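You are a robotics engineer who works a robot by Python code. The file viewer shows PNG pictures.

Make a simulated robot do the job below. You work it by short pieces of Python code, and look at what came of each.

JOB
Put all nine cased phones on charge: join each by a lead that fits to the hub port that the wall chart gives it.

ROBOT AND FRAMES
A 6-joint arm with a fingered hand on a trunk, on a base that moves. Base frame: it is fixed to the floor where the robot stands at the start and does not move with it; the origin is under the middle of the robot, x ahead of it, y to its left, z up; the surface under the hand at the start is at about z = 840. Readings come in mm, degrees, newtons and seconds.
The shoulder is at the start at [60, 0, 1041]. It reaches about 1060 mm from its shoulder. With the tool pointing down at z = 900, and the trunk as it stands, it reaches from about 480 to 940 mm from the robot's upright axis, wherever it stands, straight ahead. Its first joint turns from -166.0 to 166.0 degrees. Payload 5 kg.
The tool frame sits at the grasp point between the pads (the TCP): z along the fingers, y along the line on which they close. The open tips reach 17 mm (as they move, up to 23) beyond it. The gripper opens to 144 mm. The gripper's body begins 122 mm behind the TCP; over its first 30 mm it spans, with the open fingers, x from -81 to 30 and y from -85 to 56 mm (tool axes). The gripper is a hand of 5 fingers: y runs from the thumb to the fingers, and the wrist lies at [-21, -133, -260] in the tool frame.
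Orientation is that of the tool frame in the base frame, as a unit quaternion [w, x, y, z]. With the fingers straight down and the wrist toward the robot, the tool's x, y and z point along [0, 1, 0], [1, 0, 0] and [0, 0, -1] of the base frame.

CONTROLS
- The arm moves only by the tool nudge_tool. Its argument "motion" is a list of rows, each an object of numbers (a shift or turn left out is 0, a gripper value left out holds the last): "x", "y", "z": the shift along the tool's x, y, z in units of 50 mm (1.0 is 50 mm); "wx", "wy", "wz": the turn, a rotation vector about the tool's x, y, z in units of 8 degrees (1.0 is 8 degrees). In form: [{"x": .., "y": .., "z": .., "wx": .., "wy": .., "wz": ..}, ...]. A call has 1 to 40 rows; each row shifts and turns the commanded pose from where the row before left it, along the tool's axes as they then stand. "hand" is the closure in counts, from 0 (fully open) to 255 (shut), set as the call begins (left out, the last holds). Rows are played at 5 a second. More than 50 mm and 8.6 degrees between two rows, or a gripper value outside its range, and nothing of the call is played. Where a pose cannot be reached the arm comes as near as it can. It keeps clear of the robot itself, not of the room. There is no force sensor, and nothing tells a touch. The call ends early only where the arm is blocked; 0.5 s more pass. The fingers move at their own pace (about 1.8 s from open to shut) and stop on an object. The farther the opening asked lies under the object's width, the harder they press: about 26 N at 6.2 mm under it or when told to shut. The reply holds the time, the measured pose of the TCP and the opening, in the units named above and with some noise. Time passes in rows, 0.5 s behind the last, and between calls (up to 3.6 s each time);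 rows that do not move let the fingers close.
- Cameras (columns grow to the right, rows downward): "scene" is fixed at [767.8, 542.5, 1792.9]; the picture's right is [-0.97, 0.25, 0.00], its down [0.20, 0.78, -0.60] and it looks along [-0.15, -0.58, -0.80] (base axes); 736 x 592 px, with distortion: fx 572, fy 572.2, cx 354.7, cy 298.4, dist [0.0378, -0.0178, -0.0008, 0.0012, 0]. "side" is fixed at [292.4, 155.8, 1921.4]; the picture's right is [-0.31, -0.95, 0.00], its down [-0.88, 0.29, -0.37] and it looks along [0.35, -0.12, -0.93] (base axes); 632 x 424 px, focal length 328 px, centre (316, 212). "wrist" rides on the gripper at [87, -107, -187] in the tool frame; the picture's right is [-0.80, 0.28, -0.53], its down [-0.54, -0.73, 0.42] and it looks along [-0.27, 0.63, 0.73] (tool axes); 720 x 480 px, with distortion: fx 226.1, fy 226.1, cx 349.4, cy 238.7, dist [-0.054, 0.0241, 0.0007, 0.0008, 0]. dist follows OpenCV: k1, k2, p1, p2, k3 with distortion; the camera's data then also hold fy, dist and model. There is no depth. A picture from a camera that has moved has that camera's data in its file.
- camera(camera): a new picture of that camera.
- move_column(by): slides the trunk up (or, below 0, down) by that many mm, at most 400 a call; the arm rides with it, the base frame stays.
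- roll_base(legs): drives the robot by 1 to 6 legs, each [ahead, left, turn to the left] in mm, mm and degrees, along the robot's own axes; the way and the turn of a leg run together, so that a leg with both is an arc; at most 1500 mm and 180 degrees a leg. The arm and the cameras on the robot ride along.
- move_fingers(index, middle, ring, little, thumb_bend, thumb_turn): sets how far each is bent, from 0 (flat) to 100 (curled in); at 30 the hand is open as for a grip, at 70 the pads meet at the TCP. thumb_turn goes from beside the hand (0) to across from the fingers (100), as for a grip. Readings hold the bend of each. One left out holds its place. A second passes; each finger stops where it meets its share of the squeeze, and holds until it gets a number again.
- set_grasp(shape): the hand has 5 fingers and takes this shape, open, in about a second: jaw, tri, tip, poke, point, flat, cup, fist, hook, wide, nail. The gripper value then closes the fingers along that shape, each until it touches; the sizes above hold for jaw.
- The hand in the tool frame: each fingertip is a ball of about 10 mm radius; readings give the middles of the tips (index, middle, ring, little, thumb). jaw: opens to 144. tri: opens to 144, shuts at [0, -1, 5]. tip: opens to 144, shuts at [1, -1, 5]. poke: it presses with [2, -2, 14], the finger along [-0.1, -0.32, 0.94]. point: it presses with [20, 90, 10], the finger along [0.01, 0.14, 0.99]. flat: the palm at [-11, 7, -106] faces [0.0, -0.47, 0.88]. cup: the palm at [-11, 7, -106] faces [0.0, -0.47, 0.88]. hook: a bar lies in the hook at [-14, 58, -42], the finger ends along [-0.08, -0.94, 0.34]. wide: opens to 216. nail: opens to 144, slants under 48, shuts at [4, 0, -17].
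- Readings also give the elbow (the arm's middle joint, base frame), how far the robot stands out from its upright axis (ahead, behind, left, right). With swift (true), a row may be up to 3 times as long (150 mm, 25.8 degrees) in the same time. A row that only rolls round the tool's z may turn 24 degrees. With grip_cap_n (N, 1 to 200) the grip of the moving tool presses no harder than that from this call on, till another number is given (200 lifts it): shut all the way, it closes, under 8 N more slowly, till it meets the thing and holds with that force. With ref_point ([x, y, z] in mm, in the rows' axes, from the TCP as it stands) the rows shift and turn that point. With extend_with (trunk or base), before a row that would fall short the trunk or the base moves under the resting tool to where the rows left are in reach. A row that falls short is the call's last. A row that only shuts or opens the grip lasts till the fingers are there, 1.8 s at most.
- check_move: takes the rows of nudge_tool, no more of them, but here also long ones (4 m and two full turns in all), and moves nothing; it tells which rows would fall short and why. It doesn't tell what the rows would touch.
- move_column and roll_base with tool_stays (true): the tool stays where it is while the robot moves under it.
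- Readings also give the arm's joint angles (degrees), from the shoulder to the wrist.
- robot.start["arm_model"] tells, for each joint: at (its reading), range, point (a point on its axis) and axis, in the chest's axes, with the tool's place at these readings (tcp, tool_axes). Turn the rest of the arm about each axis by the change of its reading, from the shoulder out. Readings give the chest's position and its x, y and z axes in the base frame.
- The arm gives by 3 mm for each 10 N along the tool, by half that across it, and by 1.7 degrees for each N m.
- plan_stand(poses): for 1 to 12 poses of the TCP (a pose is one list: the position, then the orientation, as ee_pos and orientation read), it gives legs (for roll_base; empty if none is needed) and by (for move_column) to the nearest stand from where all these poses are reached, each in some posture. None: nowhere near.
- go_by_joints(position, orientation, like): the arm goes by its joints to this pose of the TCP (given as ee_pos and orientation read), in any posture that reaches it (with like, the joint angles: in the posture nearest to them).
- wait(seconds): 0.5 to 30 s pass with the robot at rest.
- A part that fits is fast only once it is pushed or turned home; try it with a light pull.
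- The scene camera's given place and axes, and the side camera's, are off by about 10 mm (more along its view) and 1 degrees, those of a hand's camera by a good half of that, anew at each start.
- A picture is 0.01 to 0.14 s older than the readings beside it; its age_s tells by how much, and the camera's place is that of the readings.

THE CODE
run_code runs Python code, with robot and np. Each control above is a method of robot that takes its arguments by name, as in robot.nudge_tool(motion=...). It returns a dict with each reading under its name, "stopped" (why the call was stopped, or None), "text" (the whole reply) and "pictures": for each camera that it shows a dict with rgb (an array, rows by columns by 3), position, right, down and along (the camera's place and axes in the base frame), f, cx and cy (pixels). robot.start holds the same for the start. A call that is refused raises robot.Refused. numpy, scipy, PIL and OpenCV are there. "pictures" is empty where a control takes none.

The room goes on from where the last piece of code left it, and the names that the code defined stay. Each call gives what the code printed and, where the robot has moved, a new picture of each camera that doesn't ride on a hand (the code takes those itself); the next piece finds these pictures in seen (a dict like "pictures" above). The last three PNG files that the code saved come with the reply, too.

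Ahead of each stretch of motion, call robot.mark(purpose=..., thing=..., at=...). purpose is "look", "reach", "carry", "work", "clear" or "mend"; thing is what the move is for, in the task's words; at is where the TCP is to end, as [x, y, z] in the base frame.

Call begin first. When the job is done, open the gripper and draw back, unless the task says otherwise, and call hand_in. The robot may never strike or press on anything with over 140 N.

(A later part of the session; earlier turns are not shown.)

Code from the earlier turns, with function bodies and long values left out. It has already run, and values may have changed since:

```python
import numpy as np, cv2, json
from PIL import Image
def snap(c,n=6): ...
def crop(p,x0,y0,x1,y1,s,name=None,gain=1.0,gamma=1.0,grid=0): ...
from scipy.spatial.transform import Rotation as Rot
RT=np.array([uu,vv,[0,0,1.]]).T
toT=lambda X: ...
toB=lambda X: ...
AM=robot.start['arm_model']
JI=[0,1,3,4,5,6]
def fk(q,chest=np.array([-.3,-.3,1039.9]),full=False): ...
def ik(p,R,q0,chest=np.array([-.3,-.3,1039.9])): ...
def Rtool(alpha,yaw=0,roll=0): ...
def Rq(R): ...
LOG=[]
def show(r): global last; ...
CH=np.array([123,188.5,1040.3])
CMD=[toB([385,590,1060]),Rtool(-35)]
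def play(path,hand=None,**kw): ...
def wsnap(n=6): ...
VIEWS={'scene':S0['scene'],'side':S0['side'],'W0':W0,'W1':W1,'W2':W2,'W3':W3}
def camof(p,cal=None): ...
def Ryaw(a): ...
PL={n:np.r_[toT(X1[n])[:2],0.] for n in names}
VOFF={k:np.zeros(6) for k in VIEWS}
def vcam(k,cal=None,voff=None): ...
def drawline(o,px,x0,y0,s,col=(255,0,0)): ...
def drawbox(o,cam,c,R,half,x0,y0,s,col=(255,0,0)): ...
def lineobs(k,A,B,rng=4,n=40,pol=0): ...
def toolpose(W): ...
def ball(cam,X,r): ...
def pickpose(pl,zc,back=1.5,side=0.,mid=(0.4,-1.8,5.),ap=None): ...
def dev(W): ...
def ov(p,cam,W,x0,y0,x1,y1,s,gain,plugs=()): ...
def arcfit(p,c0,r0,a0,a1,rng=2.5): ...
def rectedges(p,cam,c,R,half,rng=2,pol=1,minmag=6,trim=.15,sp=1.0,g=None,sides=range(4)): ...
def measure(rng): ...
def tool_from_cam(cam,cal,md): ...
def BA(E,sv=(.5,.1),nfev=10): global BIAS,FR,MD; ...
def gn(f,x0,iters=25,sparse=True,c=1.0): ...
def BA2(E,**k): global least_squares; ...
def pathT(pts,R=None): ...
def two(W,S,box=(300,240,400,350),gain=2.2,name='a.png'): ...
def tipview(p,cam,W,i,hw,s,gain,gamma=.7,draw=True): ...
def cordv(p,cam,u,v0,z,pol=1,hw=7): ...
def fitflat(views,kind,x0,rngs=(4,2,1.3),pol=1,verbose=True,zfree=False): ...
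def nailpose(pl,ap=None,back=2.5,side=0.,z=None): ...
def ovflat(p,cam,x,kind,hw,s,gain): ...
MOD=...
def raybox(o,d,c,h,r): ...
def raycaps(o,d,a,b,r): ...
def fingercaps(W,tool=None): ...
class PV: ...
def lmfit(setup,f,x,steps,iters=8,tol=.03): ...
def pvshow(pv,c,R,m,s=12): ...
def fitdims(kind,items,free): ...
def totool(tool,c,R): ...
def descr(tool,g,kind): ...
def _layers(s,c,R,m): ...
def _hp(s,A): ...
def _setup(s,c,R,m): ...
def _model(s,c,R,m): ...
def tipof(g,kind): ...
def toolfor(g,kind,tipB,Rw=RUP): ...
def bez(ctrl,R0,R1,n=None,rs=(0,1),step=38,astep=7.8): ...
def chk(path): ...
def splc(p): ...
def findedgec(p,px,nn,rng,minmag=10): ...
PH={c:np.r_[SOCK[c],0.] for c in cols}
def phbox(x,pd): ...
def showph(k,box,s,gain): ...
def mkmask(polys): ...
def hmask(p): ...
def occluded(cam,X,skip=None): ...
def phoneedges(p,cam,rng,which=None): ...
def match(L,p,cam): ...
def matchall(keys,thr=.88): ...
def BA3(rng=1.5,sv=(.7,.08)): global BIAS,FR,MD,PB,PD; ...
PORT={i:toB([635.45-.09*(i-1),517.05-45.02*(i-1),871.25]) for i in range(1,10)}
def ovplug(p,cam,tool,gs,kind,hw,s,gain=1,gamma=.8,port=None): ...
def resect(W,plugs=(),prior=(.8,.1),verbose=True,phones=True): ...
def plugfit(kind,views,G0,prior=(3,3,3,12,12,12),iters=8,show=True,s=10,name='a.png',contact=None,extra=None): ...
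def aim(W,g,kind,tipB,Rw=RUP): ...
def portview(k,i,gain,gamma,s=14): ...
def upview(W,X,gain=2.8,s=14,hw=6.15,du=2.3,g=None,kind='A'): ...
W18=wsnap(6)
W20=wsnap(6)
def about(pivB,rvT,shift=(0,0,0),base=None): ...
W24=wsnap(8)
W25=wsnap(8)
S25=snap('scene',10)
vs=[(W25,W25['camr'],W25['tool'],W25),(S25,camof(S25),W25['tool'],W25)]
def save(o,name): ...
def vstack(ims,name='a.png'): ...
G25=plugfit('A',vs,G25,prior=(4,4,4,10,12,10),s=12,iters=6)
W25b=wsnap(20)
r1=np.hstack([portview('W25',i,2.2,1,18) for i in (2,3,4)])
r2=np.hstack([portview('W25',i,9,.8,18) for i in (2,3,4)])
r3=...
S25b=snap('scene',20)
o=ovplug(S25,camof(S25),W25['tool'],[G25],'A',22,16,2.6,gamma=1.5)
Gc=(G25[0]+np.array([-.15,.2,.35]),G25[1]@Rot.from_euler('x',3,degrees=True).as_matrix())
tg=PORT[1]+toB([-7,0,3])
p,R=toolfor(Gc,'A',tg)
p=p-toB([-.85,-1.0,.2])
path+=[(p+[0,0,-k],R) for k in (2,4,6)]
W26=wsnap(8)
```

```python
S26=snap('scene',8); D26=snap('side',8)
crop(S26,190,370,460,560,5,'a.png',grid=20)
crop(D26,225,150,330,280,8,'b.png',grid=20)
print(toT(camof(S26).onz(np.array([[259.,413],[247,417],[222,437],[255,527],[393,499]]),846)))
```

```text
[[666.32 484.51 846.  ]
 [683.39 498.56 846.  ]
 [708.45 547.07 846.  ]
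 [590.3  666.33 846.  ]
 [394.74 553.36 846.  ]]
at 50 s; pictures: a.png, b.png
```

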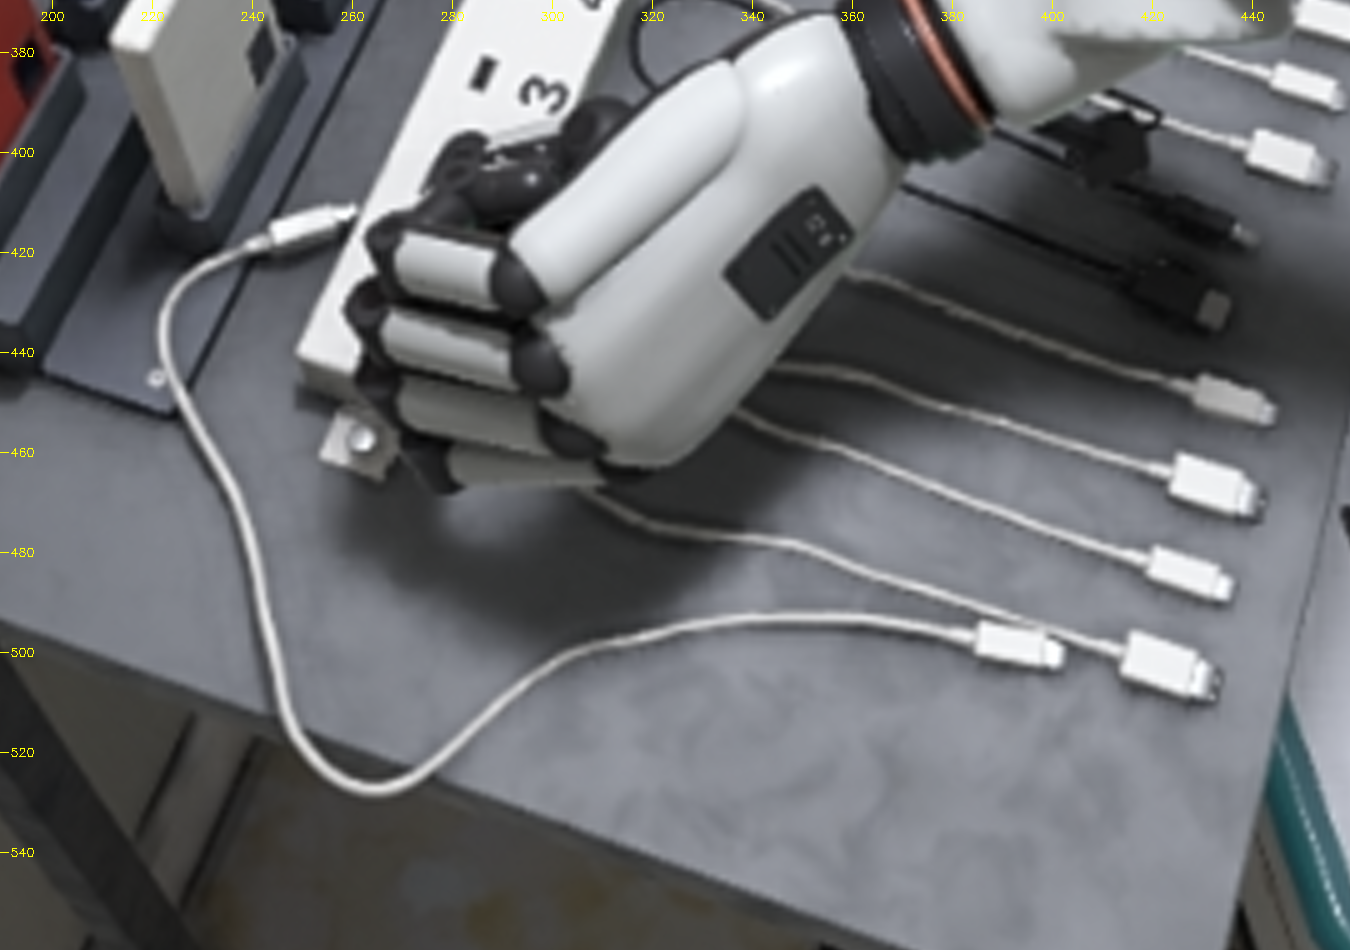

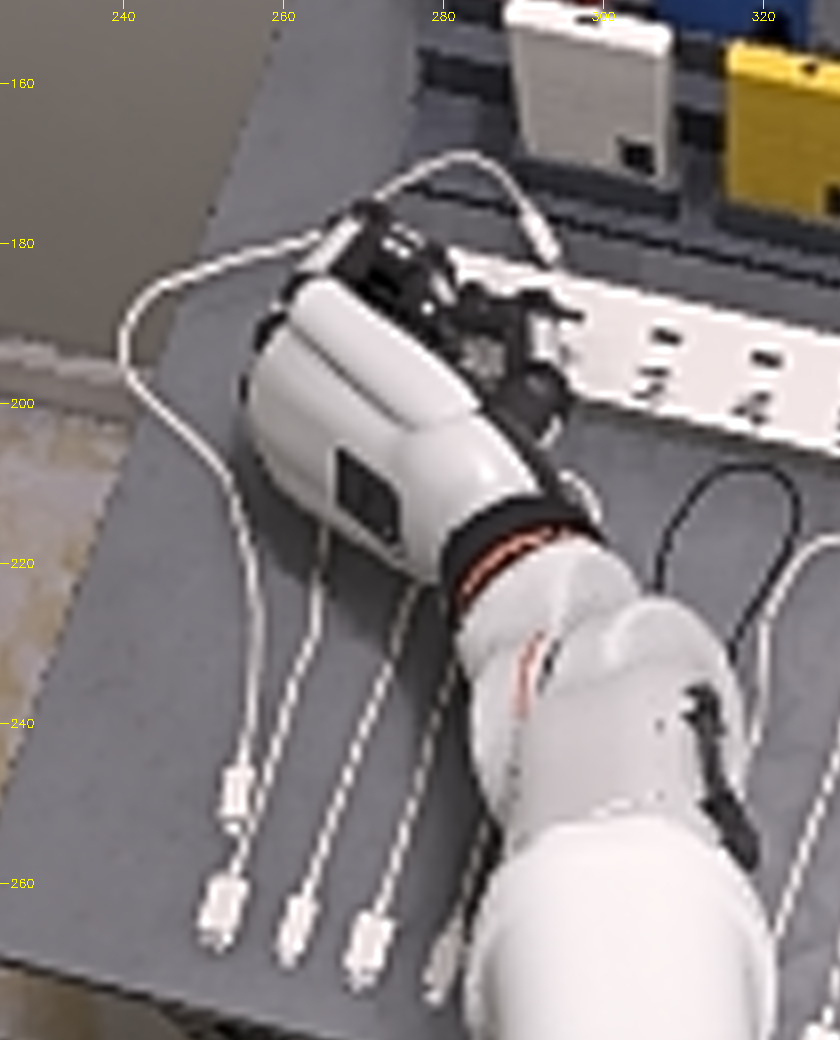

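```python
def R2(alpha,yaw=0,roll=0):
    a=np.radians(alpha); z=np.array([np.sin(a),0,-np.cos(a)]); y=np.array([0,-1.,0]); x=np.cross(y,z)
    return RT@Rot.from_euler('z',yaw,degrees=True).as_matrix()@Rot.from_euler('x',roll,degrees=True).as_matrix()@np.array([x,y,z]).T
def wrap(q): q=np.array(q,float); q[JI]=(q[JI]+180)%360-180; return q
def allik(p,R,ch):
    out=[]
    for j5 in (-120,-40,40,120):
        for j6 in (-80,80):
            for j7 in (-120,0,120):
                q,e,s=ik(p,R,[30,25,0,100,j5,j6,j7],ch); q=wrap(q)
                if e<1e-3 and q[3]>0 and abs(q[0]-30)<90 and not any(np.abs(q-o[0]).max()<2 for o in out): out.append((q,s))
    return out
for bv,cz in [(225,1040),(225,1170),(400,1170),(400,1040)]:
    ch=np.r_[toB([0,bv,0])[:2],cz]; print(bv,cz)
    for nm,p,R in [('A1',[376,607,848],R2(-52)),('A5',[353,352,848],R2(-52)),('C9',[370,65,848],R2(-52)),('h1',[635,517,890],R2(38)),('h9',[635,157,890],R2(38)),('red',[769,525,1050],R2(38)),('blk',[769,150,1050],R2(38))]:
        print('  ',nm,[(q[JI].round().astype(int).tolist(),round(s,2)) for q,s in allik(toB(p),R,ch)])
```

```text
225 1040
   A1 []
   A5 [([8, 36, 102, -152, -126, -33], np.float64(0.36)), ([8, 36, 102, -61, 126, 58], np.float64(0.35))]
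   C9 [([39, 33, 108, 172, -107, -60], np.float64(0.42)), ([39, 33, 108, -76, 107, 52], np.float64(0.41))]
   h1 [([-11, 33, 97, 148, -82, 21], np.float64(0.37)), ([-11, 33, 97, -79, 82, 154], np.float64(0.36))]
   h9 [([28, 13, 127, 107, -46, 10], np.float64(0.26)), ([28, 13, 127, -97, 46, 166], np.float64(0.26))]
   red [([-4, 42, 59, 158, -97, -1], np.float64(0.25)), ([-4, 42, 59, -81, 97, 119], np.float64(0.24))]
   blk [([30, 18, 94, 138, -56, -26], np.float64(0.31)), ([30, 18, 94, -72, 56, 124], np.float64(0.31))]
225 1170
   A1 [([-10, 74, 51, -115, -154, 0], np.float64(0.11)), ([-10, 74, 51, -66, 154, 49], np.float64(0.11))]
   A5 [([8, 52, 98, -161, -109, -39], np.float64(0.37)), ([8, 52, 98, -52, 109, 71], np.float64(0.36))]
   C9 [([39, 49, 104, 166, -95, -57], np.float64(0.41)), ([39, 49, 104, -72, 95, 66], np.float64(0.39))]
   h1 [([-11, 47, 95, 140, -74, 30], np.float64(0.36)), ([-11, 47, 95, -81, 74, 169], np.float64(0.36))]
   h9 [([28, 32, 126, 87, -48, 38], np.float64(0.26)), ([28, 32, 126, -118, 48, -167], np.float64(0.26))]
   red [([-4, 47, 68, 150, -86, 6], np.float64(0.29)), ([-4, 47, 68, -80, 86, 136], np.float64(0.28))]
   blk [([30, 27, 101, 121, -48, -8], np.float64(0.27)), ([30, 27, 101, -84, 48, 147], np.float64(0.27))]
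400 1170
   A1 [([2, 58, 84, -150, -121, -32], np.float64(0.31)), ([2, 58, 84, -53, 121, 66], np.float64(0.3))]
   A5 [([27, 48, 107, 177, -98, -50], np.float64(0.41)), ([27, 48, 107, -62, 98, 70], np.float64(0.4))]
   C9 [([57, 54, 94, 150, -91, -69], np.float64(0.39)), ([57, 54, 94, -83, 91, 57], np.float64(0.37))]
   h1 [([5, 37, 117, 117, -60, 34], np.float64(0.33)), ([5, 37, 117, -95, 60, -178], np.float64(0.33))]
   h9 [([52, 34, 122, 59, -38, 39], np.float64(0.22)), ([52, 34, 122, -141, 38, -160], np.float64(0.22))]
   red [([10, 34, 91, 136, -67, 1], np.float64(0.34)), ([10, 34, 91, -81, 67, 145], np.float64(0.33))]
   blk [([48, 30, 97, 113, -32, -22], np.float64(0.19)), ([48, 30, 97, -83, 32, 141], np.float64(0.18))]
400 1040
   A1 [([2, 43, 89, -140, -137, -23], np.float64(0.28)), ([2, 43, 89, -64, 137, 53], np.float64(0.27))]
   A5 [([27, 31, 111, -175, -113, -50], np.float64(0.42)), ([27, 31, 111, -69, 113, 56], np.float64(0.41))]
   C9 [([57, 38, 98, 156, -99, -75], np.float64(0.4)), ([57, 38, 98, -85, 99, 44], np.float64(0.39))]
   h1 [([5, 20, 118, 130, -65, 17], np.float64(0.37)), ([5, 20, 118, -85, 65, 162], np.float64(0.36))]
   h9 [([52, 16, 123, 84, -29, 5], np.float64(0.16)), ([52, 16, 123, -111, 29, 171], np.float64(0.16))]
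   red [([10, 26, 84, 146, -77, -10], np.float64(0.34)), ([10, 26, 84, -77, 77, 127], np.float64(0.33))]
   blk [([48, 21, 90, 139, -41, -47], np.float64(0.24)), ([48, 21, 90, -62, 41, 112], np.float64(0.24))]
at 50 s; pictures: none, as the robot has not moved
```

```python
qp=[10,38,0,100,-62,120,58]; qi=[10,25,0,105,-85,70,150]
for bu,bv,cz in [(0,225,1040),(0,225,1100),(30,280,1040),(30,280,1100),(50,300,1080)]:
    ch=np.r_[toB([bu,bv,0])[:2],cz]; print(bu,bv,cz,'slipper gap %.0f'%(np.hypot(bu+189,bv-540)-319))
    for ap in (-52,-45):
        o=[]
        for nm,p,R,q0_ in [('C1',[395,553,848],R2(ap,12),qp),('A2',[350,544,848],R2(ap),qp),('X',[440,590,848],R2(ap),qp),('C9',[370,65,848],R2(ap),qp),('h1',[635,517,885],R2(ap+90),qi),('h5',[635,337,885],R2(ap+90),qi),('h9',[635,157,885],R2(ap+90),qi),('red',[769,525,1080],R2(ap+90),qi)]:
            q,e,s=ik(toB(p),R,q0_,ch); o.append('%s %s'%(nm,'--' if e>1e-3 else '%d/%d/%d'%(q[3],q[5],q[6])))
        print('   ',ap,' | '.join(o))
```

```text
0 225 1040 slipper gap 48
    -52 C1 64/164/28 | A2 77/150/50 | X -- | C9 107/107/51 | h1 96/81/154 | h5 118/64/162 | h9 127/46/167 | red 55/100/114
    -45 C1 71/146/48 | A2 81/139/63 | X -- | C9 112/100/58 | h1 100/80/165 | h5 122/64/175 | h9 131/47/184 | red 64/94/127
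0 225 1100 slipper gap 48
    -52 C1 63/150/41 | A2 76/139/58 | X -- | C9 106/101/58 | h1 96/77/161 | h5 118/61/172 | h9 127/46/180 | red 62/94/123
    -45 C1 70/136/56 | A2 81/129/70 | X 48/167/36 | C9 111/93/66 | h1 100/77/172 | h5 121/62/185 | h9 131/50/196 | red 69/89/135
30 280 1040 slipper gap 21
    -52 C1 82/142/47 | A2 91/136/59 | X 64/169/28 | C9 111/101/52 | h1 109/76/159 | h5 127/59/166 | h9 132/40/171 | red 73/92/121
    -45 C1 87/132/59 | A2 96/128/70 | X 70/149/51 | C9 116/94/58 | h1 112/76/171 | h5 131/60/180 | h9 137/43/190 | red 80/87/133
30 280 1100 slipper gap 21
    -52 C1 81/133/55 | A2 90/126/66 | X 63/153/44 | C9 110/95/59 | h1 109/72/168 | h5 127/57/177 | h9 133/42/186 | red 78/87/130
    -45 C1 86/123/66 | A2 95/118/76 | X 69/138/60 | C9 115/88/66 | h1 112/73/179 | h5 130/59/191 | h9 136/47/202 | red 84/82/142
50 300 1080 slipper gap 20
    -52 C1 88/130/57 | A2 97/124/67 | X 72/146/50 | C9 113/95/58 | h1 115/72/168 | h5 132/56/176 | h9 136/40/184 | red 84/86/130
    -45 C1 93/121/67 | A2 101/117/76 | X 78/134/63 | C9 118/87/65 | h1 117/73/179 | h5 135/59/190 | h9 139/45/202 | red 90/82/142
at 50 s; pictures: none, as the robot has not moved
```

```python
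import inspect
S=snap('scene',1); D=snap('side',1)
save(S['rgb'],'scene.png'); save(D['rgb'],'side.png')
print(CMD, CH)
```

```text
[array([815.14,  92.51, 889.36]), array([[-0.38,  0.53,  0.76],
       [ 0.22,  0.85, -0.49],
       [-0.9 , -0.02, -0.44]])] [ 123.   188.5 1040.3]
at 50 s; pictures: scene.png, side.png
```

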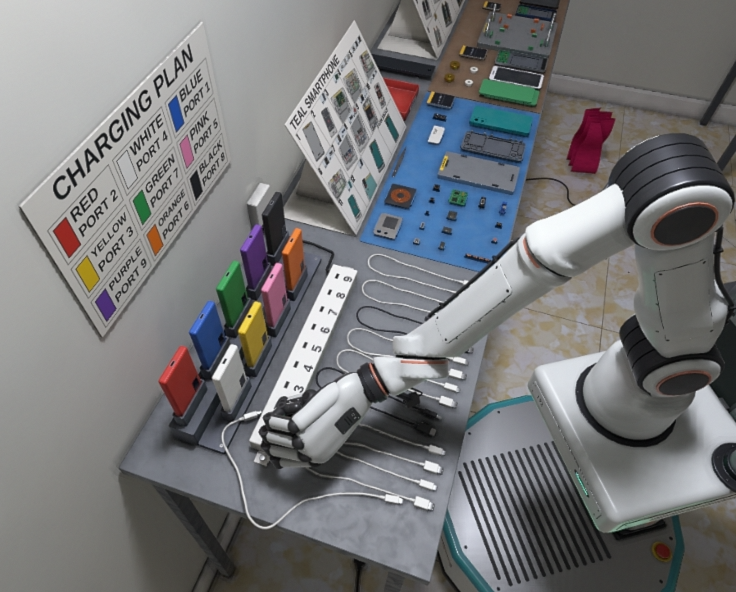

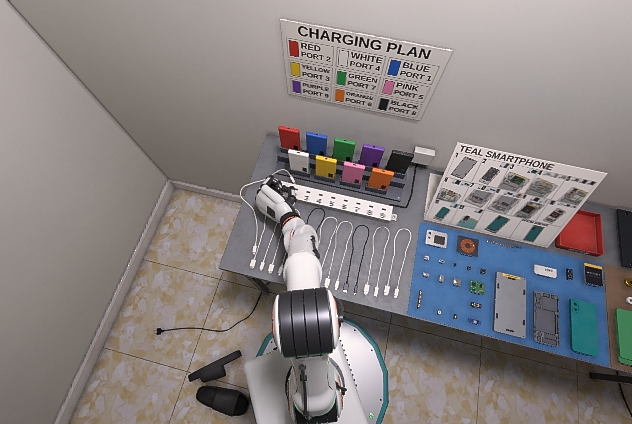

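```python
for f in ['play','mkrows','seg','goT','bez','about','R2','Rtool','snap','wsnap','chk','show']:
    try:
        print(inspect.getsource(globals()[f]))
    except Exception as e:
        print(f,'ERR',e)
np.set_printoptions(precision=3,suppress=True,linewidth=160)
print(RT)
for a in [-52,0,38]:
    R=R2(a); print(a); print(RT.T@R)
print({k:(v if k not in('text','pictures') else '..') for k,v in last.items()})
print(last['text'])
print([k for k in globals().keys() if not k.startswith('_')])
```

```text
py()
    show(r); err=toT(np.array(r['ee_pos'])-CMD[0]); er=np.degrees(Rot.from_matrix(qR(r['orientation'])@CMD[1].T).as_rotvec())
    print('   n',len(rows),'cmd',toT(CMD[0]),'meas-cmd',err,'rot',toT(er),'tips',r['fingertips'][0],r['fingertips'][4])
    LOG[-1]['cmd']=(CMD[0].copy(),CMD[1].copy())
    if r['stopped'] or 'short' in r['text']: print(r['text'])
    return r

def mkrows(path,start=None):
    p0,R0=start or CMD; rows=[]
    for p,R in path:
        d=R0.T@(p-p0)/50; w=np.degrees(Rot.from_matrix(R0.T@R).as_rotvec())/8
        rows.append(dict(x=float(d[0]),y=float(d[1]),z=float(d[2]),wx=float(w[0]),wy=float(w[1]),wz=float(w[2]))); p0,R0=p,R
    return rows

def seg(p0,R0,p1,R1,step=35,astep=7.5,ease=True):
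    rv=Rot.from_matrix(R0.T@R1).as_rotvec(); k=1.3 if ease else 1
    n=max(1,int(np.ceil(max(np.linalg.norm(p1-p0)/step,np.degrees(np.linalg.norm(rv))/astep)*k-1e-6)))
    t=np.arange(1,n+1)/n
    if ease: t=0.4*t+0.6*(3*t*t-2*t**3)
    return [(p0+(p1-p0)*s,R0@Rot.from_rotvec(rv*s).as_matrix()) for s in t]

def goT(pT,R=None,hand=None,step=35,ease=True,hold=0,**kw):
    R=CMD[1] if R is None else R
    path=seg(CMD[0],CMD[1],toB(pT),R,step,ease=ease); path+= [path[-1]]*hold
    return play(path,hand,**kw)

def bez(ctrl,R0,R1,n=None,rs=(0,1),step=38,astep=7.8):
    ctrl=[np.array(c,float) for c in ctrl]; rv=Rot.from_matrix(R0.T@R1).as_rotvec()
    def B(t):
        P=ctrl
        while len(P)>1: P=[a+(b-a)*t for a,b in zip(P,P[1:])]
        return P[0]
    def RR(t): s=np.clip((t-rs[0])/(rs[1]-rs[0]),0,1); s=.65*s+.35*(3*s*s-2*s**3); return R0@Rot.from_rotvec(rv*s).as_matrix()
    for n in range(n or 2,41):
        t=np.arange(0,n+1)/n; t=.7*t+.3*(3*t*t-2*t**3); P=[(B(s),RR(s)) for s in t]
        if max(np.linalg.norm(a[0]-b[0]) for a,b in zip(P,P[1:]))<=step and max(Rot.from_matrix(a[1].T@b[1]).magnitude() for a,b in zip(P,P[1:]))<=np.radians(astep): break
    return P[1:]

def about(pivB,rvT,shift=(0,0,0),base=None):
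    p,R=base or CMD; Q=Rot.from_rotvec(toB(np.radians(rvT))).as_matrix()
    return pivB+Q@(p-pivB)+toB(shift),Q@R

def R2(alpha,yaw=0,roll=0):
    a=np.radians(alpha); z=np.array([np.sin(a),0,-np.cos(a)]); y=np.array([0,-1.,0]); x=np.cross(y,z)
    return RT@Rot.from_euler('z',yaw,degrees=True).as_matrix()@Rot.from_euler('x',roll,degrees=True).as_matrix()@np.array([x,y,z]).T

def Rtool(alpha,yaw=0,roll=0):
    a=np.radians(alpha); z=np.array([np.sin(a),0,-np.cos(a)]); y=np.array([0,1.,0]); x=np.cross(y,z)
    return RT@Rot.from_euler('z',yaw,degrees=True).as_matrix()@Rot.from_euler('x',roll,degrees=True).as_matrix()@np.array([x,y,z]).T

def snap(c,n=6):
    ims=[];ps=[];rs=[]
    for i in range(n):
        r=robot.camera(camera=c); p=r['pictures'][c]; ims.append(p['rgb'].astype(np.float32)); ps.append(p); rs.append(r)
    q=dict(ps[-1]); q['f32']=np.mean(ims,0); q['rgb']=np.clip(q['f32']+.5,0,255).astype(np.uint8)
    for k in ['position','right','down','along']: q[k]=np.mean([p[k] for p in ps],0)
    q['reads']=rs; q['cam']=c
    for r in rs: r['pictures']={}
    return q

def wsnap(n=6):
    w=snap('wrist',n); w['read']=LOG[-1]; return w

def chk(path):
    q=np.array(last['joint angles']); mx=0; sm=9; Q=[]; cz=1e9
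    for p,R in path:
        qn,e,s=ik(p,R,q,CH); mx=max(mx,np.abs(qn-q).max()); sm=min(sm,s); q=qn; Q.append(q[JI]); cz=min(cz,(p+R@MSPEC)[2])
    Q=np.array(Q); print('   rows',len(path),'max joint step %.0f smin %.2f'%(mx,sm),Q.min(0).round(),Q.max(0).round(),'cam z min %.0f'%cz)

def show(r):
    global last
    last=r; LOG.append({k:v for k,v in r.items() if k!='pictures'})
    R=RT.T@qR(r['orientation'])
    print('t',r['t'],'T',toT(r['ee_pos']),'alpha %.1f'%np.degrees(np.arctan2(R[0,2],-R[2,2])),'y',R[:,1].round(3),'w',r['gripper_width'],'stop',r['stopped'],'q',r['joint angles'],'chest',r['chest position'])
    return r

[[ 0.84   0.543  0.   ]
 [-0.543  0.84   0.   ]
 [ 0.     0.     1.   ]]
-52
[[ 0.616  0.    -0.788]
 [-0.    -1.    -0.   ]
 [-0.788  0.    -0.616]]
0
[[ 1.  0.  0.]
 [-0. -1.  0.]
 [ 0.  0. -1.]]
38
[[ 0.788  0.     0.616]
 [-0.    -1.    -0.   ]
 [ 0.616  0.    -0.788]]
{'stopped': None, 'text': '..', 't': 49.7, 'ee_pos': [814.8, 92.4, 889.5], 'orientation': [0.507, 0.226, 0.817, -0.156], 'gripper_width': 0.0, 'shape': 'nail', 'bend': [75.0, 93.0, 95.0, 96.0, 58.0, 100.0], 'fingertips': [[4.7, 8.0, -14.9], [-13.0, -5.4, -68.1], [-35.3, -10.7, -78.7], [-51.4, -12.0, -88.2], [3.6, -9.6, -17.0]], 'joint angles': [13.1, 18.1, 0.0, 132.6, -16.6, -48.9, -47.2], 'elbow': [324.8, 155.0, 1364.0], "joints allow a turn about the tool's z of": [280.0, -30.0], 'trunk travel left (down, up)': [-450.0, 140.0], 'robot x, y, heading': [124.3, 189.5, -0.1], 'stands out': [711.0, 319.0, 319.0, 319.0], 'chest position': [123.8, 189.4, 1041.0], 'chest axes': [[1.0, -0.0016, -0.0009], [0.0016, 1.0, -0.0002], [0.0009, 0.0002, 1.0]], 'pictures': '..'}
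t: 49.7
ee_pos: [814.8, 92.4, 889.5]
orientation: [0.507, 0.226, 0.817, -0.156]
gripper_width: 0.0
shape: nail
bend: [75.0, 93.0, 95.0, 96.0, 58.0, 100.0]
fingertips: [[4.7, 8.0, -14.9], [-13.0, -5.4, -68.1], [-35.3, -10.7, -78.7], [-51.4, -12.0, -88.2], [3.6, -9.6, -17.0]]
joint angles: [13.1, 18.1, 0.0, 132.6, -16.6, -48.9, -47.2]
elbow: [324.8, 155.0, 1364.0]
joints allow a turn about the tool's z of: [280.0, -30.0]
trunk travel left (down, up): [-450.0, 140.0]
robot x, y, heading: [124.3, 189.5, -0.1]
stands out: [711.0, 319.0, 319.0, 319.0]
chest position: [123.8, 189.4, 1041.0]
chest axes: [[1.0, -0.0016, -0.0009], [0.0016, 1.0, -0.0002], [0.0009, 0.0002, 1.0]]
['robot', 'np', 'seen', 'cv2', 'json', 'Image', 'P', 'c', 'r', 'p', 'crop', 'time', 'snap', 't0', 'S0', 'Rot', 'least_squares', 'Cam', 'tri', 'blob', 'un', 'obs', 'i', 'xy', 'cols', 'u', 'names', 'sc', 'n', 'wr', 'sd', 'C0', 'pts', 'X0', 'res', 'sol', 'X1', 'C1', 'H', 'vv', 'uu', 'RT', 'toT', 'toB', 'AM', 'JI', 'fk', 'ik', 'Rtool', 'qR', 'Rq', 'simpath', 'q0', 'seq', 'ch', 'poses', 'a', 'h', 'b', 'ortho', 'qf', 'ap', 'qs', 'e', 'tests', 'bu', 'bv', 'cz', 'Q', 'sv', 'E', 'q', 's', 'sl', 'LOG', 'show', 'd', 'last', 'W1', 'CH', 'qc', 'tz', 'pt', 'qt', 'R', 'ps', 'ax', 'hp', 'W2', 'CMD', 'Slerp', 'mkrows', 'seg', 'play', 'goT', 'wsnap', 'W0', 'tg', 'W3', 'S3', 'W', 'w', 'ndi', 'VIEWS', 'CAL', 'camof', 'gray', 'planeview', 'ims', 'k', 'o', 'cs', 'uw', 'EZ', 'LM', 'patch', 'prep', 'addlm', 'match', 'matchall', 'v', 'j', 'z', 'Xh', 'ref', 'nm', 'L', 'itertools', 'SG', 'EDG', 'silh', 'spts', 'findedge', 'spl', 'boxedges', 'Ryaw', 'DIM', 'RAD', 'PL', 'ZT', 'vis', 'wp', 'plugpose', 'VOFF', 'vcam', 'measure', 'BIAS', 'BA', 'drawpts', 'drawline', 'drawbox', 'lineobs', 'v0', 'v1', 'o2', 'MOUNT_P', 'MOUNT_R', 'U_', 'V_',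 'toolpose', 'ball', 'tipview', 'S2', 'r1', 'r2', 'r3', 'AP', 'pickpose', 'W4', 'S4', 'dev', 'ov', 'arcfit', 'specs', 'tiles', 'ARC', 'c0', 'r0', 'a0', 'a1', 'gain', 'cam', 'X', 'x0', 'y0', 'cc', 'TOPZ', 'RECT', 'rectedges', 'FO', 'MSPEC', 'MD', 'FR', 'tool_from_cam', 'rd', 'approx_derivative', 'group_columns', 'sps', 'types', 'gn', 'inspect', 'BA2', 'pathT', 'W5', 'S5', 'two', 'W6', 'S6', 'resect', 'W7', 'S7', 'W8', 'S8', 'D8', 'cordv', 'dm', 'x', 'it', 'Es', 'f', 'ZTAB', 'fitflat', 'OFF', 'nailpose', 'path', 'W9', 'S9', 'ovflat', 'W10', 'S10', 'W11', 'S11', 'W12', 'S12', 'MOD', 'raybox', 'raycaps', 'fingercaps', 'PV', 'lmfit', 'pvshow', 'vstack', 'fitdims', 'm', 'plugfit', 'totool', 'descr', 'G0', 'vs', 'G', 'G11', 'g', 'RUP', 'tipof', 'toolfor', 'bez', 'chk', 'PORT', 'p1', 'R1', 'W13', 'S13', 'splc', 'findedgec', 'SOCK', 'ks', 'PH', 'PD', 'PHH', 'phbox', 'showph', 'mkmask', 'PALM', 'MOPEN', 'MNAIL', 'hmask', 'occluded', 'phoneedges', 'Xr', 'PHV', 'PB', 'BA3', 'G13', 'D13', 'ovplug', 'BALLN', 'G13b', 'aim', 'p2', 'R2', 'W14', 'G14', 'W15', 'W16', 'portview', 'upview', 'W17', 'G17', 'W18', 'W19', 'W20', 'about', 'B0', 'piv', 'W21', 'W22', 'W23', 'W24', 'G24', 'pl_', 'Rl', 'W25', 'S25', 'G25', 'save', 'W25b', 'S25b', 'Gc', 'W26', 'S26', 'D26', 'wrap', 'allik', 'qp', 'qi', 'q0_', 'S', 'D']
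at 50 s; pictures: none, as the robot has not moved
```

```python
print(AM['range']); print(AM['point']); print(AM['axis'])
qp=[10,38,0,100,-62,120,58]; qi=[10,25,0,105,-85,70,150]
RG=np.array(AM['range'],float)
def scan(bu,bv,cz,ap,verbose=True):
    ch=toB([bu,bv,cz]); out=[]
    items=[(n,[PL[n][0]+3,PL[n][1],855],R2(ap,PL[n][2]),qp) for n in ['A2','C2','A4','A6','C9']]
    items+=[('C2drag',[390,520,855],R2(ap,10),qp)]
    items+=[('p%d'%i,toT(PORT[i])+[0,0,30],R2(ap+90),qi) for i in (1,2,5,9)]
    items+=[(c,np.array(PH[c][:3])+[0,0,30],R2(ap+90),qi) for c in ('red','white','green','orange','black')]
    for n,p,R,q0 in items:
        q,e,s=ik(toB(p),R,q0,ch)
        if verbose: print('  ',n,q.round(),'e%.3f s%.2f'%(e,s))
for st in [(0,225,1040,-53),(0,225,960,-53)]:
    print(st); scan(*st)
```

```text
[[-164.0, 164.0], [-84.0, 118.0], [0.0, 0.0], [2.0, 147.0], [-164.0, 164.0], [-164.0, 164.0], [-172.0, 172.0]]
[[59.7, 0.0, -171.4], [59.6, 0.0, 0.3], [39.8, 11.4, 103.9], [26.6, 18.9, 354.1], [137.8, -45.4, 401.6], [378.9, -184.8, 419.4], [421.0, -184.8, 363.5]]
[[0.0004, 0.0, -1.0], [0.5005, 0.8657, 0.0002], [0.0, 0.0, 0.0], [0.5005, 0.8657, 0.0002], [0.8639, -0.4995, 0.0639], [0.8659, 0.4996, 0.0266], [0.6021, 0.0001, -0.7984]]
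(0, 225, 1040, -53)
   A2 [ -7.  50.   0.  76. -68. 154.  46.] e0.000 s0.16
   C2 [ -5.  47.   0.  82. -65. 148.  50.] e0.000 s0.21
   A4 [  6.  43.   0.  88. -64. 140.  52.] e0.000 s0.26
   A6 [ 14.  33.   0. 106. -65. 122.  56.] e0.000 s0.38
   C9 [ 40.  33.   0. 106. -77. 111.  49.] e0.000 s0.40
   C2drag [ -7.  52.   0.  72. -80. 156.  35.] e0.000 s0.15
   p1 [-11.  32.   0.  96. -79.  83. 151.] e0.000 s0.36
   p2 [ -7.  28.   0. 102. -79.  79. 153.] e0.000 s0.37
   p5 [  6.  19.   0. 117. -84.  65. 158.] e0.000 s0.36
   p9 [ 28.  12.   0. 127. -93.  47. 161.] e0.000 s0.26
   red [ -3.  42.   0.  57. -81.  99. 116.] e0.000 s0.22
   white [ -3.  29.   0.  82. -79.  89. 130.] e0.000 s0.32
   green [ 12.  25.   0.  84. -76.  77. 123.] e0.000 s0.32
   orange [ 24.  12.   0. 106. -76.  58. 132.] e0.000 s0.33
   black [ 30.  18.   0.  93. -71.  58. 120.] e0.000 s0.31
(0, 225, 960, -53)
   A2 [  -7.   43.    0.   75. -102.  189.   12.] e0.065 s0.02
   C2 [ -5.  40.   0.  81. -93. 178.  21.] e0.007 s0.02
   A4 [  6.  36.   0.  87. -81. 159.  34.] e0.000 s0.15
   A6 [ 14.  25.   0. 105. -75. 136.  43.] e0.000 s0.33
   C9 [ 40.  25.   0. 105. -83. 121.  38.] e0.000 s0.39
   C2drag [  -7.   46.    0.   71. -113.  188.    2.] e0.073 s0.02
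   p1 [-11.  26.   0.  93. -79.  90. 141.] e0.000 s0.35
   p2 [ -7.  22.   0.  99. -79.  85. 142.] e0.000 s0.37
   p5 [  6.  11.   0. 114. -80.  71. 145.] e0.000 s0.38
   p9 [ 28.   4.   0. 123. -82.  50. 143.] e0.000 s0.29
   red [ -3.  43.   0.  44. -86. 110. 102.] e0.000 s0.17
   white [ -3.  26.   0.  75. -81.  97. 119.] e0.000 s0.29
   green [ 12.  23.   0.  75. -75.  85. 112.] e0.000 s0.30
   orange [ 24.   8.   0.  99. -71.  65. 118.] e0.000 s0.35
   black [ 30.  16.   0.  84. -67.  66. 107.] e0.000 s0.32
at 50 s; pictures: none, as the robot has not moved
```

```python
HP=np.array([[0,0,10],[34,91,0],[-82,90,-30],[-82,-60,-150],[34,-94,-100],[87,-107,-187],[110,-120,-200],[-21,-133,-260],[0,-94,0],[34,60,-100],[-82,58,-100]],float)
def jsim(qa,qb,n=12):
    pa,_=fk(qa,CH); pb,_=fk(qb,CH)
    for t in np.linspace(0,1,n):
        q=qa+(qb-qa)*t; p,R=fk(q,CH); P=np.array([toT(p+R@h) for h in HP])
        dl=np.linalg.norm(np.cross(p-pa,pb-pa))/np.linalg.norm(pb-pa)
        print('  %.2f'%t,toT(p).round(),'dline %.0f'%dl,'zmin %.0f umax %.0f'%(P[:,2].min(),P[:,0].max()),'z at umax %.0f'%P[P[:,0].argmax(),2],q[4:].round())
qn=np.array(last['joint angles'])
for A,al,B in [([540,520,1030],40,[375,548,960]),([500,540,1000],20,[375,548,960])]:
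    qa,e,s=ik(toB(A),Rtool(al),qn,CH); qb,e2,s2=ik(toB(B),R2(-53),qp,CH)
    print(qa.round(),s,qb.round(),s2); jsim(qa,qb)
```

```text
[  12.  -10.    0.  127. -113.  -30.   59.] 0.1834710315663356 [  -6.   45.    0.   69. -104.  189.   10.] 0.016933504670867034
  0.00 [ 540.  520. 1030.] dline 0 zmin 1008 umax 584 z at umax 1106 [-113.  -30.   59.]
  0.09 [ 623.  502. 1062.] dline 21 zmin 1042 umax 677 z at umax 1148 [-112.  -10.   54.]
  0.18 [ 685.  467. 1091.] dline 37 zmin 1075 umax 746 z at umax 1185 [-112.   10.   50.]
  0.27 [ 722.  423. 1112.] dline 61 zmin 1095 umax 787 z at umax 1213 [-111.   29.   45.]
  0.36 [ 731.  378. 1123.] dline 96 zmin 1100 umax 806 z at umax 1118 [-110.   49.   41.]
  0.45 [ 715.  340. 1122.] dline 133 zmin 1094 umax 805 z at umax 1121 [-109.   69.   37.]
  0.55 [ 676.  318. 1108.] dline 162 zmin 1078 umax 773 z at umax 1109 [-108.   89.   32.]
  0.64 [ 622.  316. 1082.] dline 176 zmin 1054 umax 717 z at umax 1083 [-107.  109.   28.]
  0.73 [ 559.  341. 1048.] dline 169 zmin 1025 umax 660 z at umax 1099 [-106.  129.   23.]
  0.82 [ 495.  391. 1008.] dline 137 zmin 994 umax 612 z at umax 1042 [-106.  149.   19.]
  0.91 [439. 466. 968.] dline 79 zmin 947 umax 614 z at umax 1021 [-105.  169.   15.]
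  1.00 [397. 561. 931.] dline 0 zmin 898 umax 615 z at umax 998 [-104.  189.   10.]
[  11.   -3.    0.  119. -123.  -48.   89.] 0.2971182950237427 [  -6.   45.    0.   69. -104.  189.   10.] 0.016933504670867034
  0.00 [ 500.  540. 1000.] dline 0 zmin 988 umax 567 z at umax 1056 [-123.  -48.   89.]
  0.09 [ 600.  556. 1033.] dline 44 zmin 1023 umax 671 z at umax 1111 [-121.  -26.   82.]
  0.18 [ 685.  544. 1070.] dline 58 zmin 1049 umax 755 z at umax 1164 [-120.   -5.   74.]
  0.27 [ 745.  507. 1102.] dline 53 zmin 1073 umax 809 z at umax 1207 [-118.   17.   67.]
  0.36 [ 774.  456. 1124.] dline 61 zmin 1086 umax 839 z at umax 1136 [-116.   38.   60.]
  0.45 [ 770.  402. 1130.] dline 97 zmin 1087 umax 852 z at umax 1147 [-114.   60.   53.]
  0.55 [ 735.  359. 1119.] dline 139 zmin 1074 umax 828 z at umax 1138 [-113.   81.   46.]
  0.64 [ 676.  338. 1092.] dline 168 zmin 1050 umax 771 z at umax 1109 [-111.  103.   39.]
  0.73 [ 601.  346. 1054.] dline 173 zmin 1019 umax 691 z at umax 1118 [-109.  124.   32.]
  0.82 [ 522.  388. 1010.] dline 146 zmin 987 umax 630 z at umax 1044 [-107.  146.   24.]
  0.91 [451. 461. 967.] dline 87 zmin 951 umax 622 z at umax 1021 [-106.  167.   17.]
  1.00 [397. 561. 931.] dline 0 zmin 898 umax 615 z at umax 998 [-104.  189.   10.]
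at 50 s; pictures: none, as the robot has not moved
```

```python
for st in [(0,225,1110,-53)]:
    print(st); scan(*st)
CH0=CH.copy(); CH=CH0+[0,0,70]
qn=np.array(last['joint angles'])
for A,al,B,ab in [([520,520,1030],50,[380,548,950],-38),([480,500,1020],55,[380,548,950],-38)]:
    qa,e,s=ik(toB(A),Rtool(al),qn,CH); qb,e2,s2=ik(toB(B),R2(ab),qp,CH)
    print(qa.round(),s,qb.round(),s2); jsim(qa,qb)
qb,e2,s2=ik(toB([380,548,950]),R2(-38),qp,CH)
print('direct'); jsim(qn,qb)
CH=CH0
```

```text
(0, 225, 1110, -53)
   A2 [ -7.  57.   0.  75. -58. 142.  57.] e0.000 s0.22
   C2 [ -5.  54.   0.  80. -56. 136.  59.] e0.000 s0.25
   A4 [  6.  51.   0.  87. -56. 129.  60.] e0.000 s0.29
   A6 [ 14.  42.   0. 105. -59. 112.  64.] e0.000 s0.39
   C9 [ 40.  42.   0. 104. -74. 103.  57.] e0.000 s0.40
   C2drag [ -7.  59.   0.  71. -69. 144.  47.] e0.000 s0.20
   p1 [-11.  39.   0.  96. -79.  78. 159.] e0.000 s0.36
   p2 [ -7.  35.   0. 103. -81.  74. 162.] e0.000 s0.37
   p5 [  6.  27.   0. 118. -89.  62. 169.] e0.000 s0.34
   p9 [  28.   21.    0.  127. -105.   46.  177.] e0.000 s0.25
   red [ -3.  44.   0.  63. -80.  92. 126.] e0.000 s0.25
   white [ -3.  33.   0.  86. -79.  83. 140.] e0.000 s0.33
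   green [ 12.  28.   0.  89. -77.  71. 133.] e0.000 s0.33
   orange [ 24.  17.   0. 110. -82.  54. 144.] e0.000 s0.31
   black [ 30.  22.   0.  98. -76.  52. 132.] e0.000 s0.29
[  8.  -9.   0. 142. -53. -23. -11.] 0.12642654234601794 [ -9.  42.   0.  80. -61. 140.  65.] 0.2322244783106803
  0.00 [ 520.  520. 1030.] dline 0 zmin 1004 umax 550 z at umax 1112 [-53. -23. -11.]
  0.09 [ 543.  495. 1007.] dline 39 zmin 983 umax 606 z at umax 1082 [-54.  -8.  -4.]
  0.18 [556. 471. 988.] dline 71 zmin 963 umax 646 z at umax 1053 [-54.   6.   3.]
  0.27 [558. 451. 974.] dline 95 zmin 945 umax 667 z at umax 1028 [-55.  21.  10.]
  0.36 [552. 437. 963.] dline 111 zmin 929 umax 669 z at umax 1008 [-56.  36.  17.]
  0.45 [539. 430. 955.] dline 118 zmin 918 umax 652 z at umax 994 [-57.  51.  24.]
  0.55 [519. 430. 951.] dline 117 zmin 909 umax 619 z at umax 988 [-58.  66.  31.]
  0.64 [496. 439. 949.] dline 108 zmin 906 umax 598 z at umax 997 [-58.  81.  38.]
  0.73 [469. 455. 948.] dline 91 zmin 906 umax 580 z at umax 994 [-59.  96.  45.]
  0.82 [440. 479. 948.] dline 67 zmin 910 umax 561 z at umax 1067 [-60. 111.  52.]
  0.91 [410. 510. 949.] dline 37 zmin 918 umax 581 z at umax 1053 [-61. 125.  59.]
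  1.00 [380. 548. 950.] dline 0 zmin 929 umax 590 z at umax 1040 [-61. 140.  65.]
[  7. -15.   0. 152. -32. -28. -31.] 0.13489439259881783 [ -9.  42.   0.  80. -61. 140.  65.] 0.2322244783106803
  0.00 [ 480.  500. 1020.] dline 0 zmin 992 umax 502 z at umax 1104 [-32. -28. -31.]
  0.09 [494. 483. 989.] dline 38 zmin 964 umax 552 z at umax 1064 [-35. -13. -22.]
  0.18 [499. 466. 965.] dline 68 zmin 938 umax 587 z at umax 1026 [-38.   3. -14.]
  0.27 [498. 451. 949.] dline 88 zmin 917 umax 607 z at umax 994 [-40.  18.  -5.]
  0.36 [491. 440. 939.] dline 100 zmin 901 umax 612 z at umax 970 [-43.  33.   4.]
  0.45 [480. 436. 936.] dline 104 zmin 890 umax 601 z at umax 957 [-46.  49.  13.]
  0.55 [466. 437. 936.] dline 100 zmin 885 umax 576 z at umax 955 [-48.  64.  22.]
  0.64 [451. 446. 939.] dline 90 zmin 885 umax 556 z at umax 976 [-51.  79.  30.]
  0.73 [435. 462. 943.] dline 74 zmin 891 umax 549 z at umax 978 [-53.  94.  39.]
  0.82 [417. 485. 947.] dline 54 zmin 901 umax 542 z at umax 1066 [-56. 110.  48.]
  0.91 [399. 514. 950.] dline 29 zmin 914 umax 572 z at umax 1051 [-59. 125.  57.]
  1.00 [380. 548. 950.] dline 0 zmin 929 umax 590 z at umax 1040 [-61. 140.  65.]
direct
  0.00 [633. 520. 960.] dline 0 zmin 928 umax 642 z at umax 956 [-17. -49. -47.]
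  0.09 [628. 514. 911.] dline 50 zmin 884 umax 672 z at umax 991 [-21. -32. -37.]
  0.18 [612. 503. 873.] dline 88 zmin 848 umax 690 z at umax 939 [-25. -15. -27.]
  0.27 [590. 490. 849.] dline 115 zmin 820 umax 694 z at umax 895 [-29.   3. -16.]
  0.36 [564. 478. 838.] dline 129 zmin 801 umax 684 z at umax 864 [-33.  20.  -6.]
  0.45 [537. 468. 839.] dline 133 zmin 792 umax 661 z at umax 851 [-37.  37.   4.]
  0.55 [509. 464. 850.] dline 127 zmin 793 umax 626 z at umax 927 [-41.  54.  14.]
  0.64 [482. 467. 866.] dline 113 zmin 805 umax 590 z at umax 945 [-45.  71.  24.]
  0.73 [456. 476. 887.] dline 92 zmin 827 umax 572 z at umax 913 [-49.  89.  35.]
  0.82 [431. 493. 908.] dline 66 zmin 856 umax 553 z at umax 1026 [-53. 106.  45.]
  0.91 [405. 517. 930.] dline 35 zmin 891 umax 578 z at umax 1029 [-57. 123.  55.]
  1.00 [380. 548. 950.] dline 0 zmin 929 umax 590 z at umax 1040 [-61. 140.  65.]
at 50 s; pictures: none, as the robot has not moved
```

```python
robot.mark(purpose='reach',thing='hub plug of lead 2',at=toB([352,546,856]).round().tolist())
r=show(robot.move_column(by=60)); CMD[0]=CMD[0]+[0,0,60]; CH=CH+[0,0,60]
print(toT(np.array(r['ee_pos'])-CMD[0]))
path=bez([CMD[0],toB([600,520,1010]),toB([520,520,1045])],CMD[1],Rtool(47)); chk(path)
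r=play(path)
qa=np.array(r['joint angles']); pB=toB([382,548,955]); qb,e2,s2=ik(pB,R2(-38),qp,CH); jsim(qa,qb)
```

```text
t 51.0 T [633.836 519.423 949.   ] alpha 64.1 y [-0.018  1.    -0.026] w 0.0 stop None q [13.2, 18.2, 0.0, 132.6, -16.7, -49.0, -47.1] chest [122.9, 188.2, 1100.7]
[-0.429 -0.881 -0.358]
   rows 5 max joint step 19 smin 0.12 [  9. -11. 134. -78. -43. -43.] [ 13.  13. 138. -22. -21.  15.] cam z min 984
t 53.2 T [ 520.129  520.681 1044.   ] alpha 47.1 y [ 0.003  1.    -0.005] w 0.0 stop None q [8.7, -11.3, 0.0, 138.5, -78.3, -20.7, 15.3] chest [122.4, 188.4, 1100.7]
   n 5 cmd [ 520.  520. 1045.] meas-cmd [ 0.129  0.681 -1.   ] rot [-0.303 -0.068 -0.199] tips [5.0, 6.0, -16.3] [1.6, -8.1, -19.3]
  0.00 [ 519.  520. 1045.] dline 0 zmin 1019 umax 553 z at umax 1125 [-78. -21.  15.]
  0.09 [ 561.  494. 1040.] dline 34 zmin 1018 umax 624 z at umax 1119 [-77.  -6.  20.]
  0.18 [ 589.  468. 1033.] dline 64 zmin 1013 umax 675 z at umax 1110 [-76.   9.  24.]
  0.27 [ 604.  445. 1025.] dline 91 zmin 1005 umax 704 z at umax 1097 [-74.  24.  28.]
  0.36 [ 605.  426. 1014.] dline 111 zmin 995 umax 710 z at umax 1083 [-73.  39.  32.]
  0.45 [ 594.  414. 1003.] dline 124 zmin 982 umax 693 z at umax 1068 [-72.  54.  37.]
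  0.55 [573. 411. 992.] dline 128 zmin 969 umax 666 z at umax 969 [-71.  69.  41.]
  0.64 [543. 418. 981.] dline 123 zmin 956 umax 636 z at umax 956 [-69.  84.  45.]
  0.73 [506. 435. 971.] dline 107 zmin 945 umax 609 z at umax 1033 [-68.  99.  50.]
  0.82 [466. 463. 964.] dline 81 zmin 937 umax 578 z at umax 1081 [-67. 114.  54.]
  0.91 [424. 501. 958.] dline 45 zmin 933 umax 590 z at umax 1064 [-65. 129.  58.]
  1.00 [382. 548. 955.] dline 0 zmin 934 umax 592 z at umax 1045 [-64. 144.  63.]
at 53 s; pictures: scene, side
```

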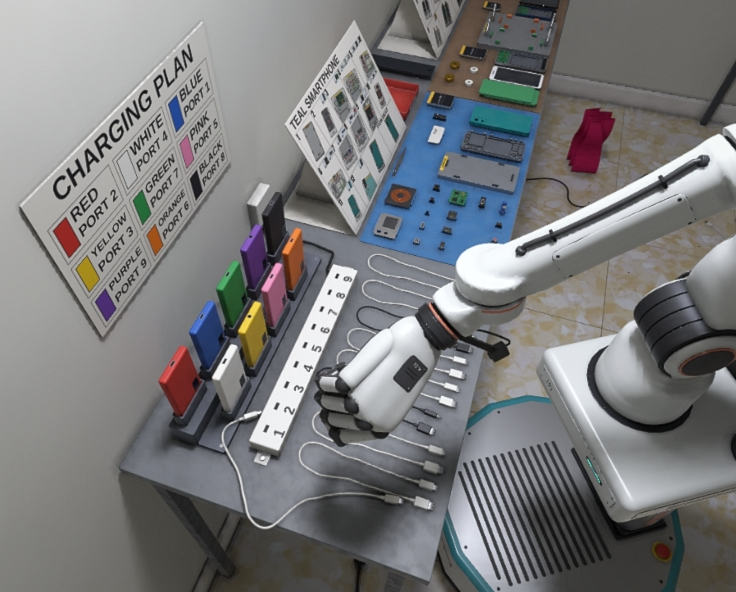

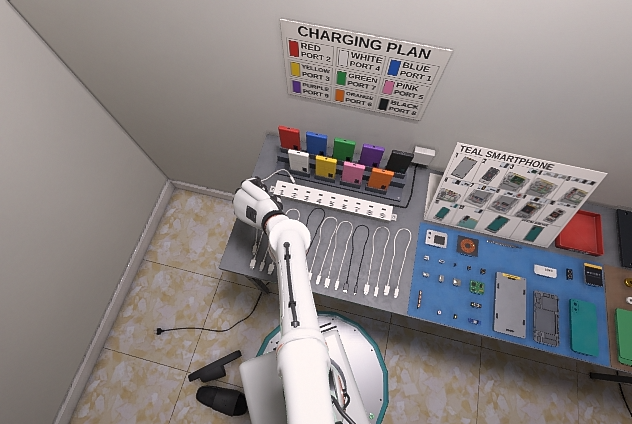

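```python
r=show(robot.go_by_joints(position=pB.tolist(),orientation=list(map(float,Rq(R2(-38)))),like=qb.tolist()))
CMD[0]=pB.copy(); CMD[1]=R2(-38); print(r['text'][:200] if r['stopped'] else '')
print(toT(np.array(r['ee_pos'])-CMD[0]))
r=show(robot.set_grasp(shape='tip'))
W27=wsnap(8); save(W27['rgb'],'w.png'); print(r['fingertips'])
```

```text
t 59.4 T [381.302 548.448 954.6  ] alpha -37.9 y [ 0.004 -1.     0.001] w 0.0 stop None q [-9.0, 40.5, 0.0, 79.4, -64.0, 143.2, 62.8] chest [123.4, 188.7, 1100.7]

[-0.698  0.448 -0.4  ]
t 60.3 T [381.302 548.448 954.5  ] alpha -38.0 y [ 0.005 -1.    -0.002] w 136.5 stop None q [-9.0, 40.5, 0.0, 79.4, -64.0, 143.2, 62.8] chest [123.4, 188.7, 1100.7]
[[0.0, 80.2, 3.9], [-11.7, -6.1, -67.6], [-35.4, -10.4, -80.2], [-51.3, -10.4, -92.8], [-0.3, -77.9, 4.5]]
at 62 s; pictures: scene, side, w.png
```

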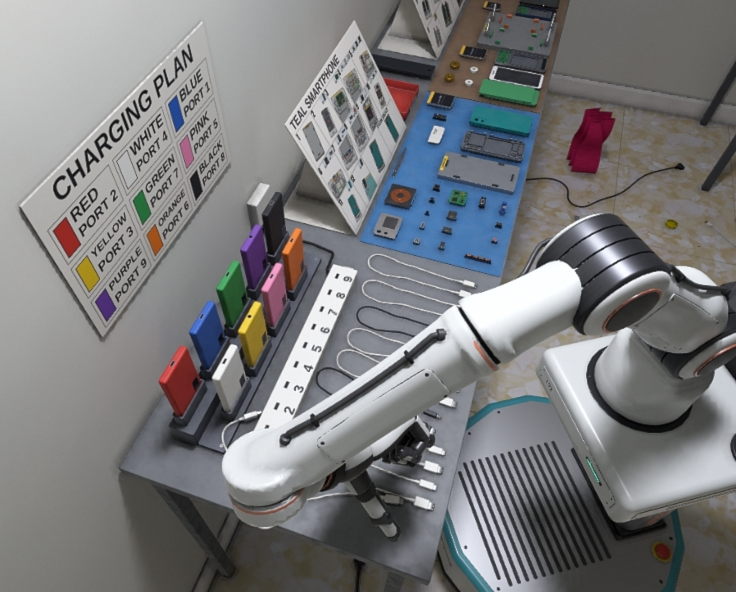

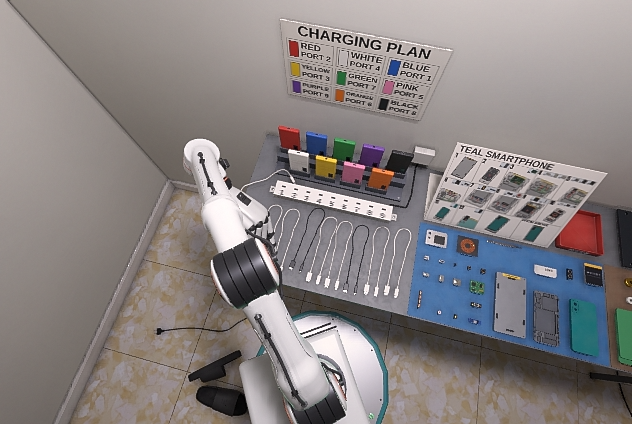

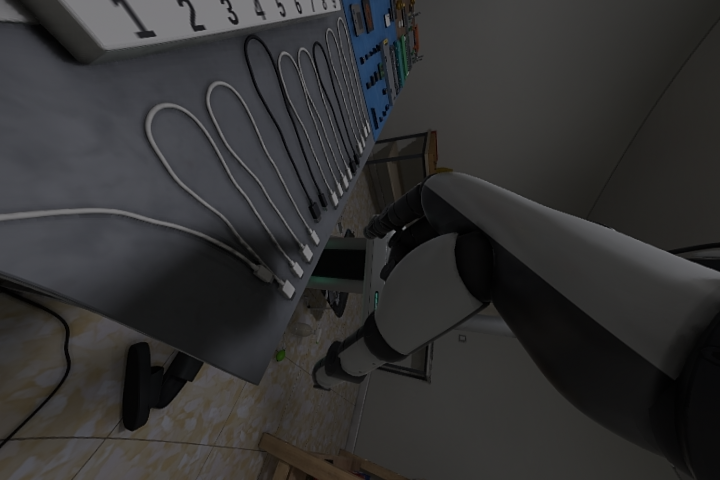

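```python
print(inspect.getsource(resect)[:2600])
LOG[-1]['cmd']=(CMD[0].copy(),CMD[1].copy())
c=camof(W27)
o=crop(W27,230,180,350,320,7,gain=2.2,gamma=.8)
for n in ['A2','C2','A3','C3']:
    k=n[0]; drawbox(o,c,toB([PL[n][0],PL[n][1],844.4]),Ryaw(PL[n][2]),MOD[k][:3],230,180,7)
save(o,'a.png')
```

```text
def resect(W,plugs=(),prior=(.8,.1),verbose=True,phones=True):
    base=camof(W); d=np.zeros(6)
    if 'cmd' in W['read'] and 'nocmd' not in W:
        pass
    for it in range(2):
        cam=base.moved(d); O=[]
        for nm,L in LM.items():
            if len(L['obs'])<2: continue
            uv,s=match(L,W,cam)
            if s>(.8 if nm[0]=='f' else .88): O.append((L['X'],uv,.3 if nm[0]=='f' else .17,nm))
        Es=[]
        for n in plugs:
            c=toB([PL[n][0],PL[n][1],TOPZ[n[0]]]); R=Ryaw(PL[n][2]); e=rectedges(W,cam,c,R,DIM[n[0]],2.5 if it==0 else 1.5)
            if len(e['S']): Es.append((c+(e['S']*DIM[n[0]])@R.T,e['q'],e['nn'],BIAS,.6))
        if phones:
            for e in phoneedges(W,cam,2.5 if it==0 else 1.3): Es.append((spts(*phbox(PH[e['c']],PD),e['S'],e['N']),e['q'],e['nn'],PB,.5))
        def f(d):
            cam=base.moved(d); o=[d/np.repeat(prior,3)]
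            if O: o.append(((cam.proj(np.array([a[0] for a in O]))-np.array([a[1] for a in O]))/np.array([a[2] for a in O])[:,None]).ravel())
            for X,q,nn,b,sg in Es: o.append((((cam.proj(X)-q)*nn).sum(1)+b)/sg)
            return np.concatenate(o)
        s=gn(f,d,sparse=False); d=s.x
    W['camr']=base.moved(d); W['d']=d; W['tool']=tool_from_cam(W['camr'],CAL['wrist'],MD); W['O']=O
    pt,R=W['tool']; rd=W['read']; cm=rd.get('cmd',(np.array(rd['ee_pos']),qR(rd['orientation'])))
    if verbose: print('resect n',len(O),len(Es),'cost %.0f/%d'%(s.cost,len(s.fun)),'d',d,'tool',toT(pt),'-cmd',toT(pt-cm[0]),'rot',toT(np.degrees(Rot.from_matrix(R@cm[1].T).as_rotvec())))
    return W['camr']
at 62 s; pictures: a.png
```

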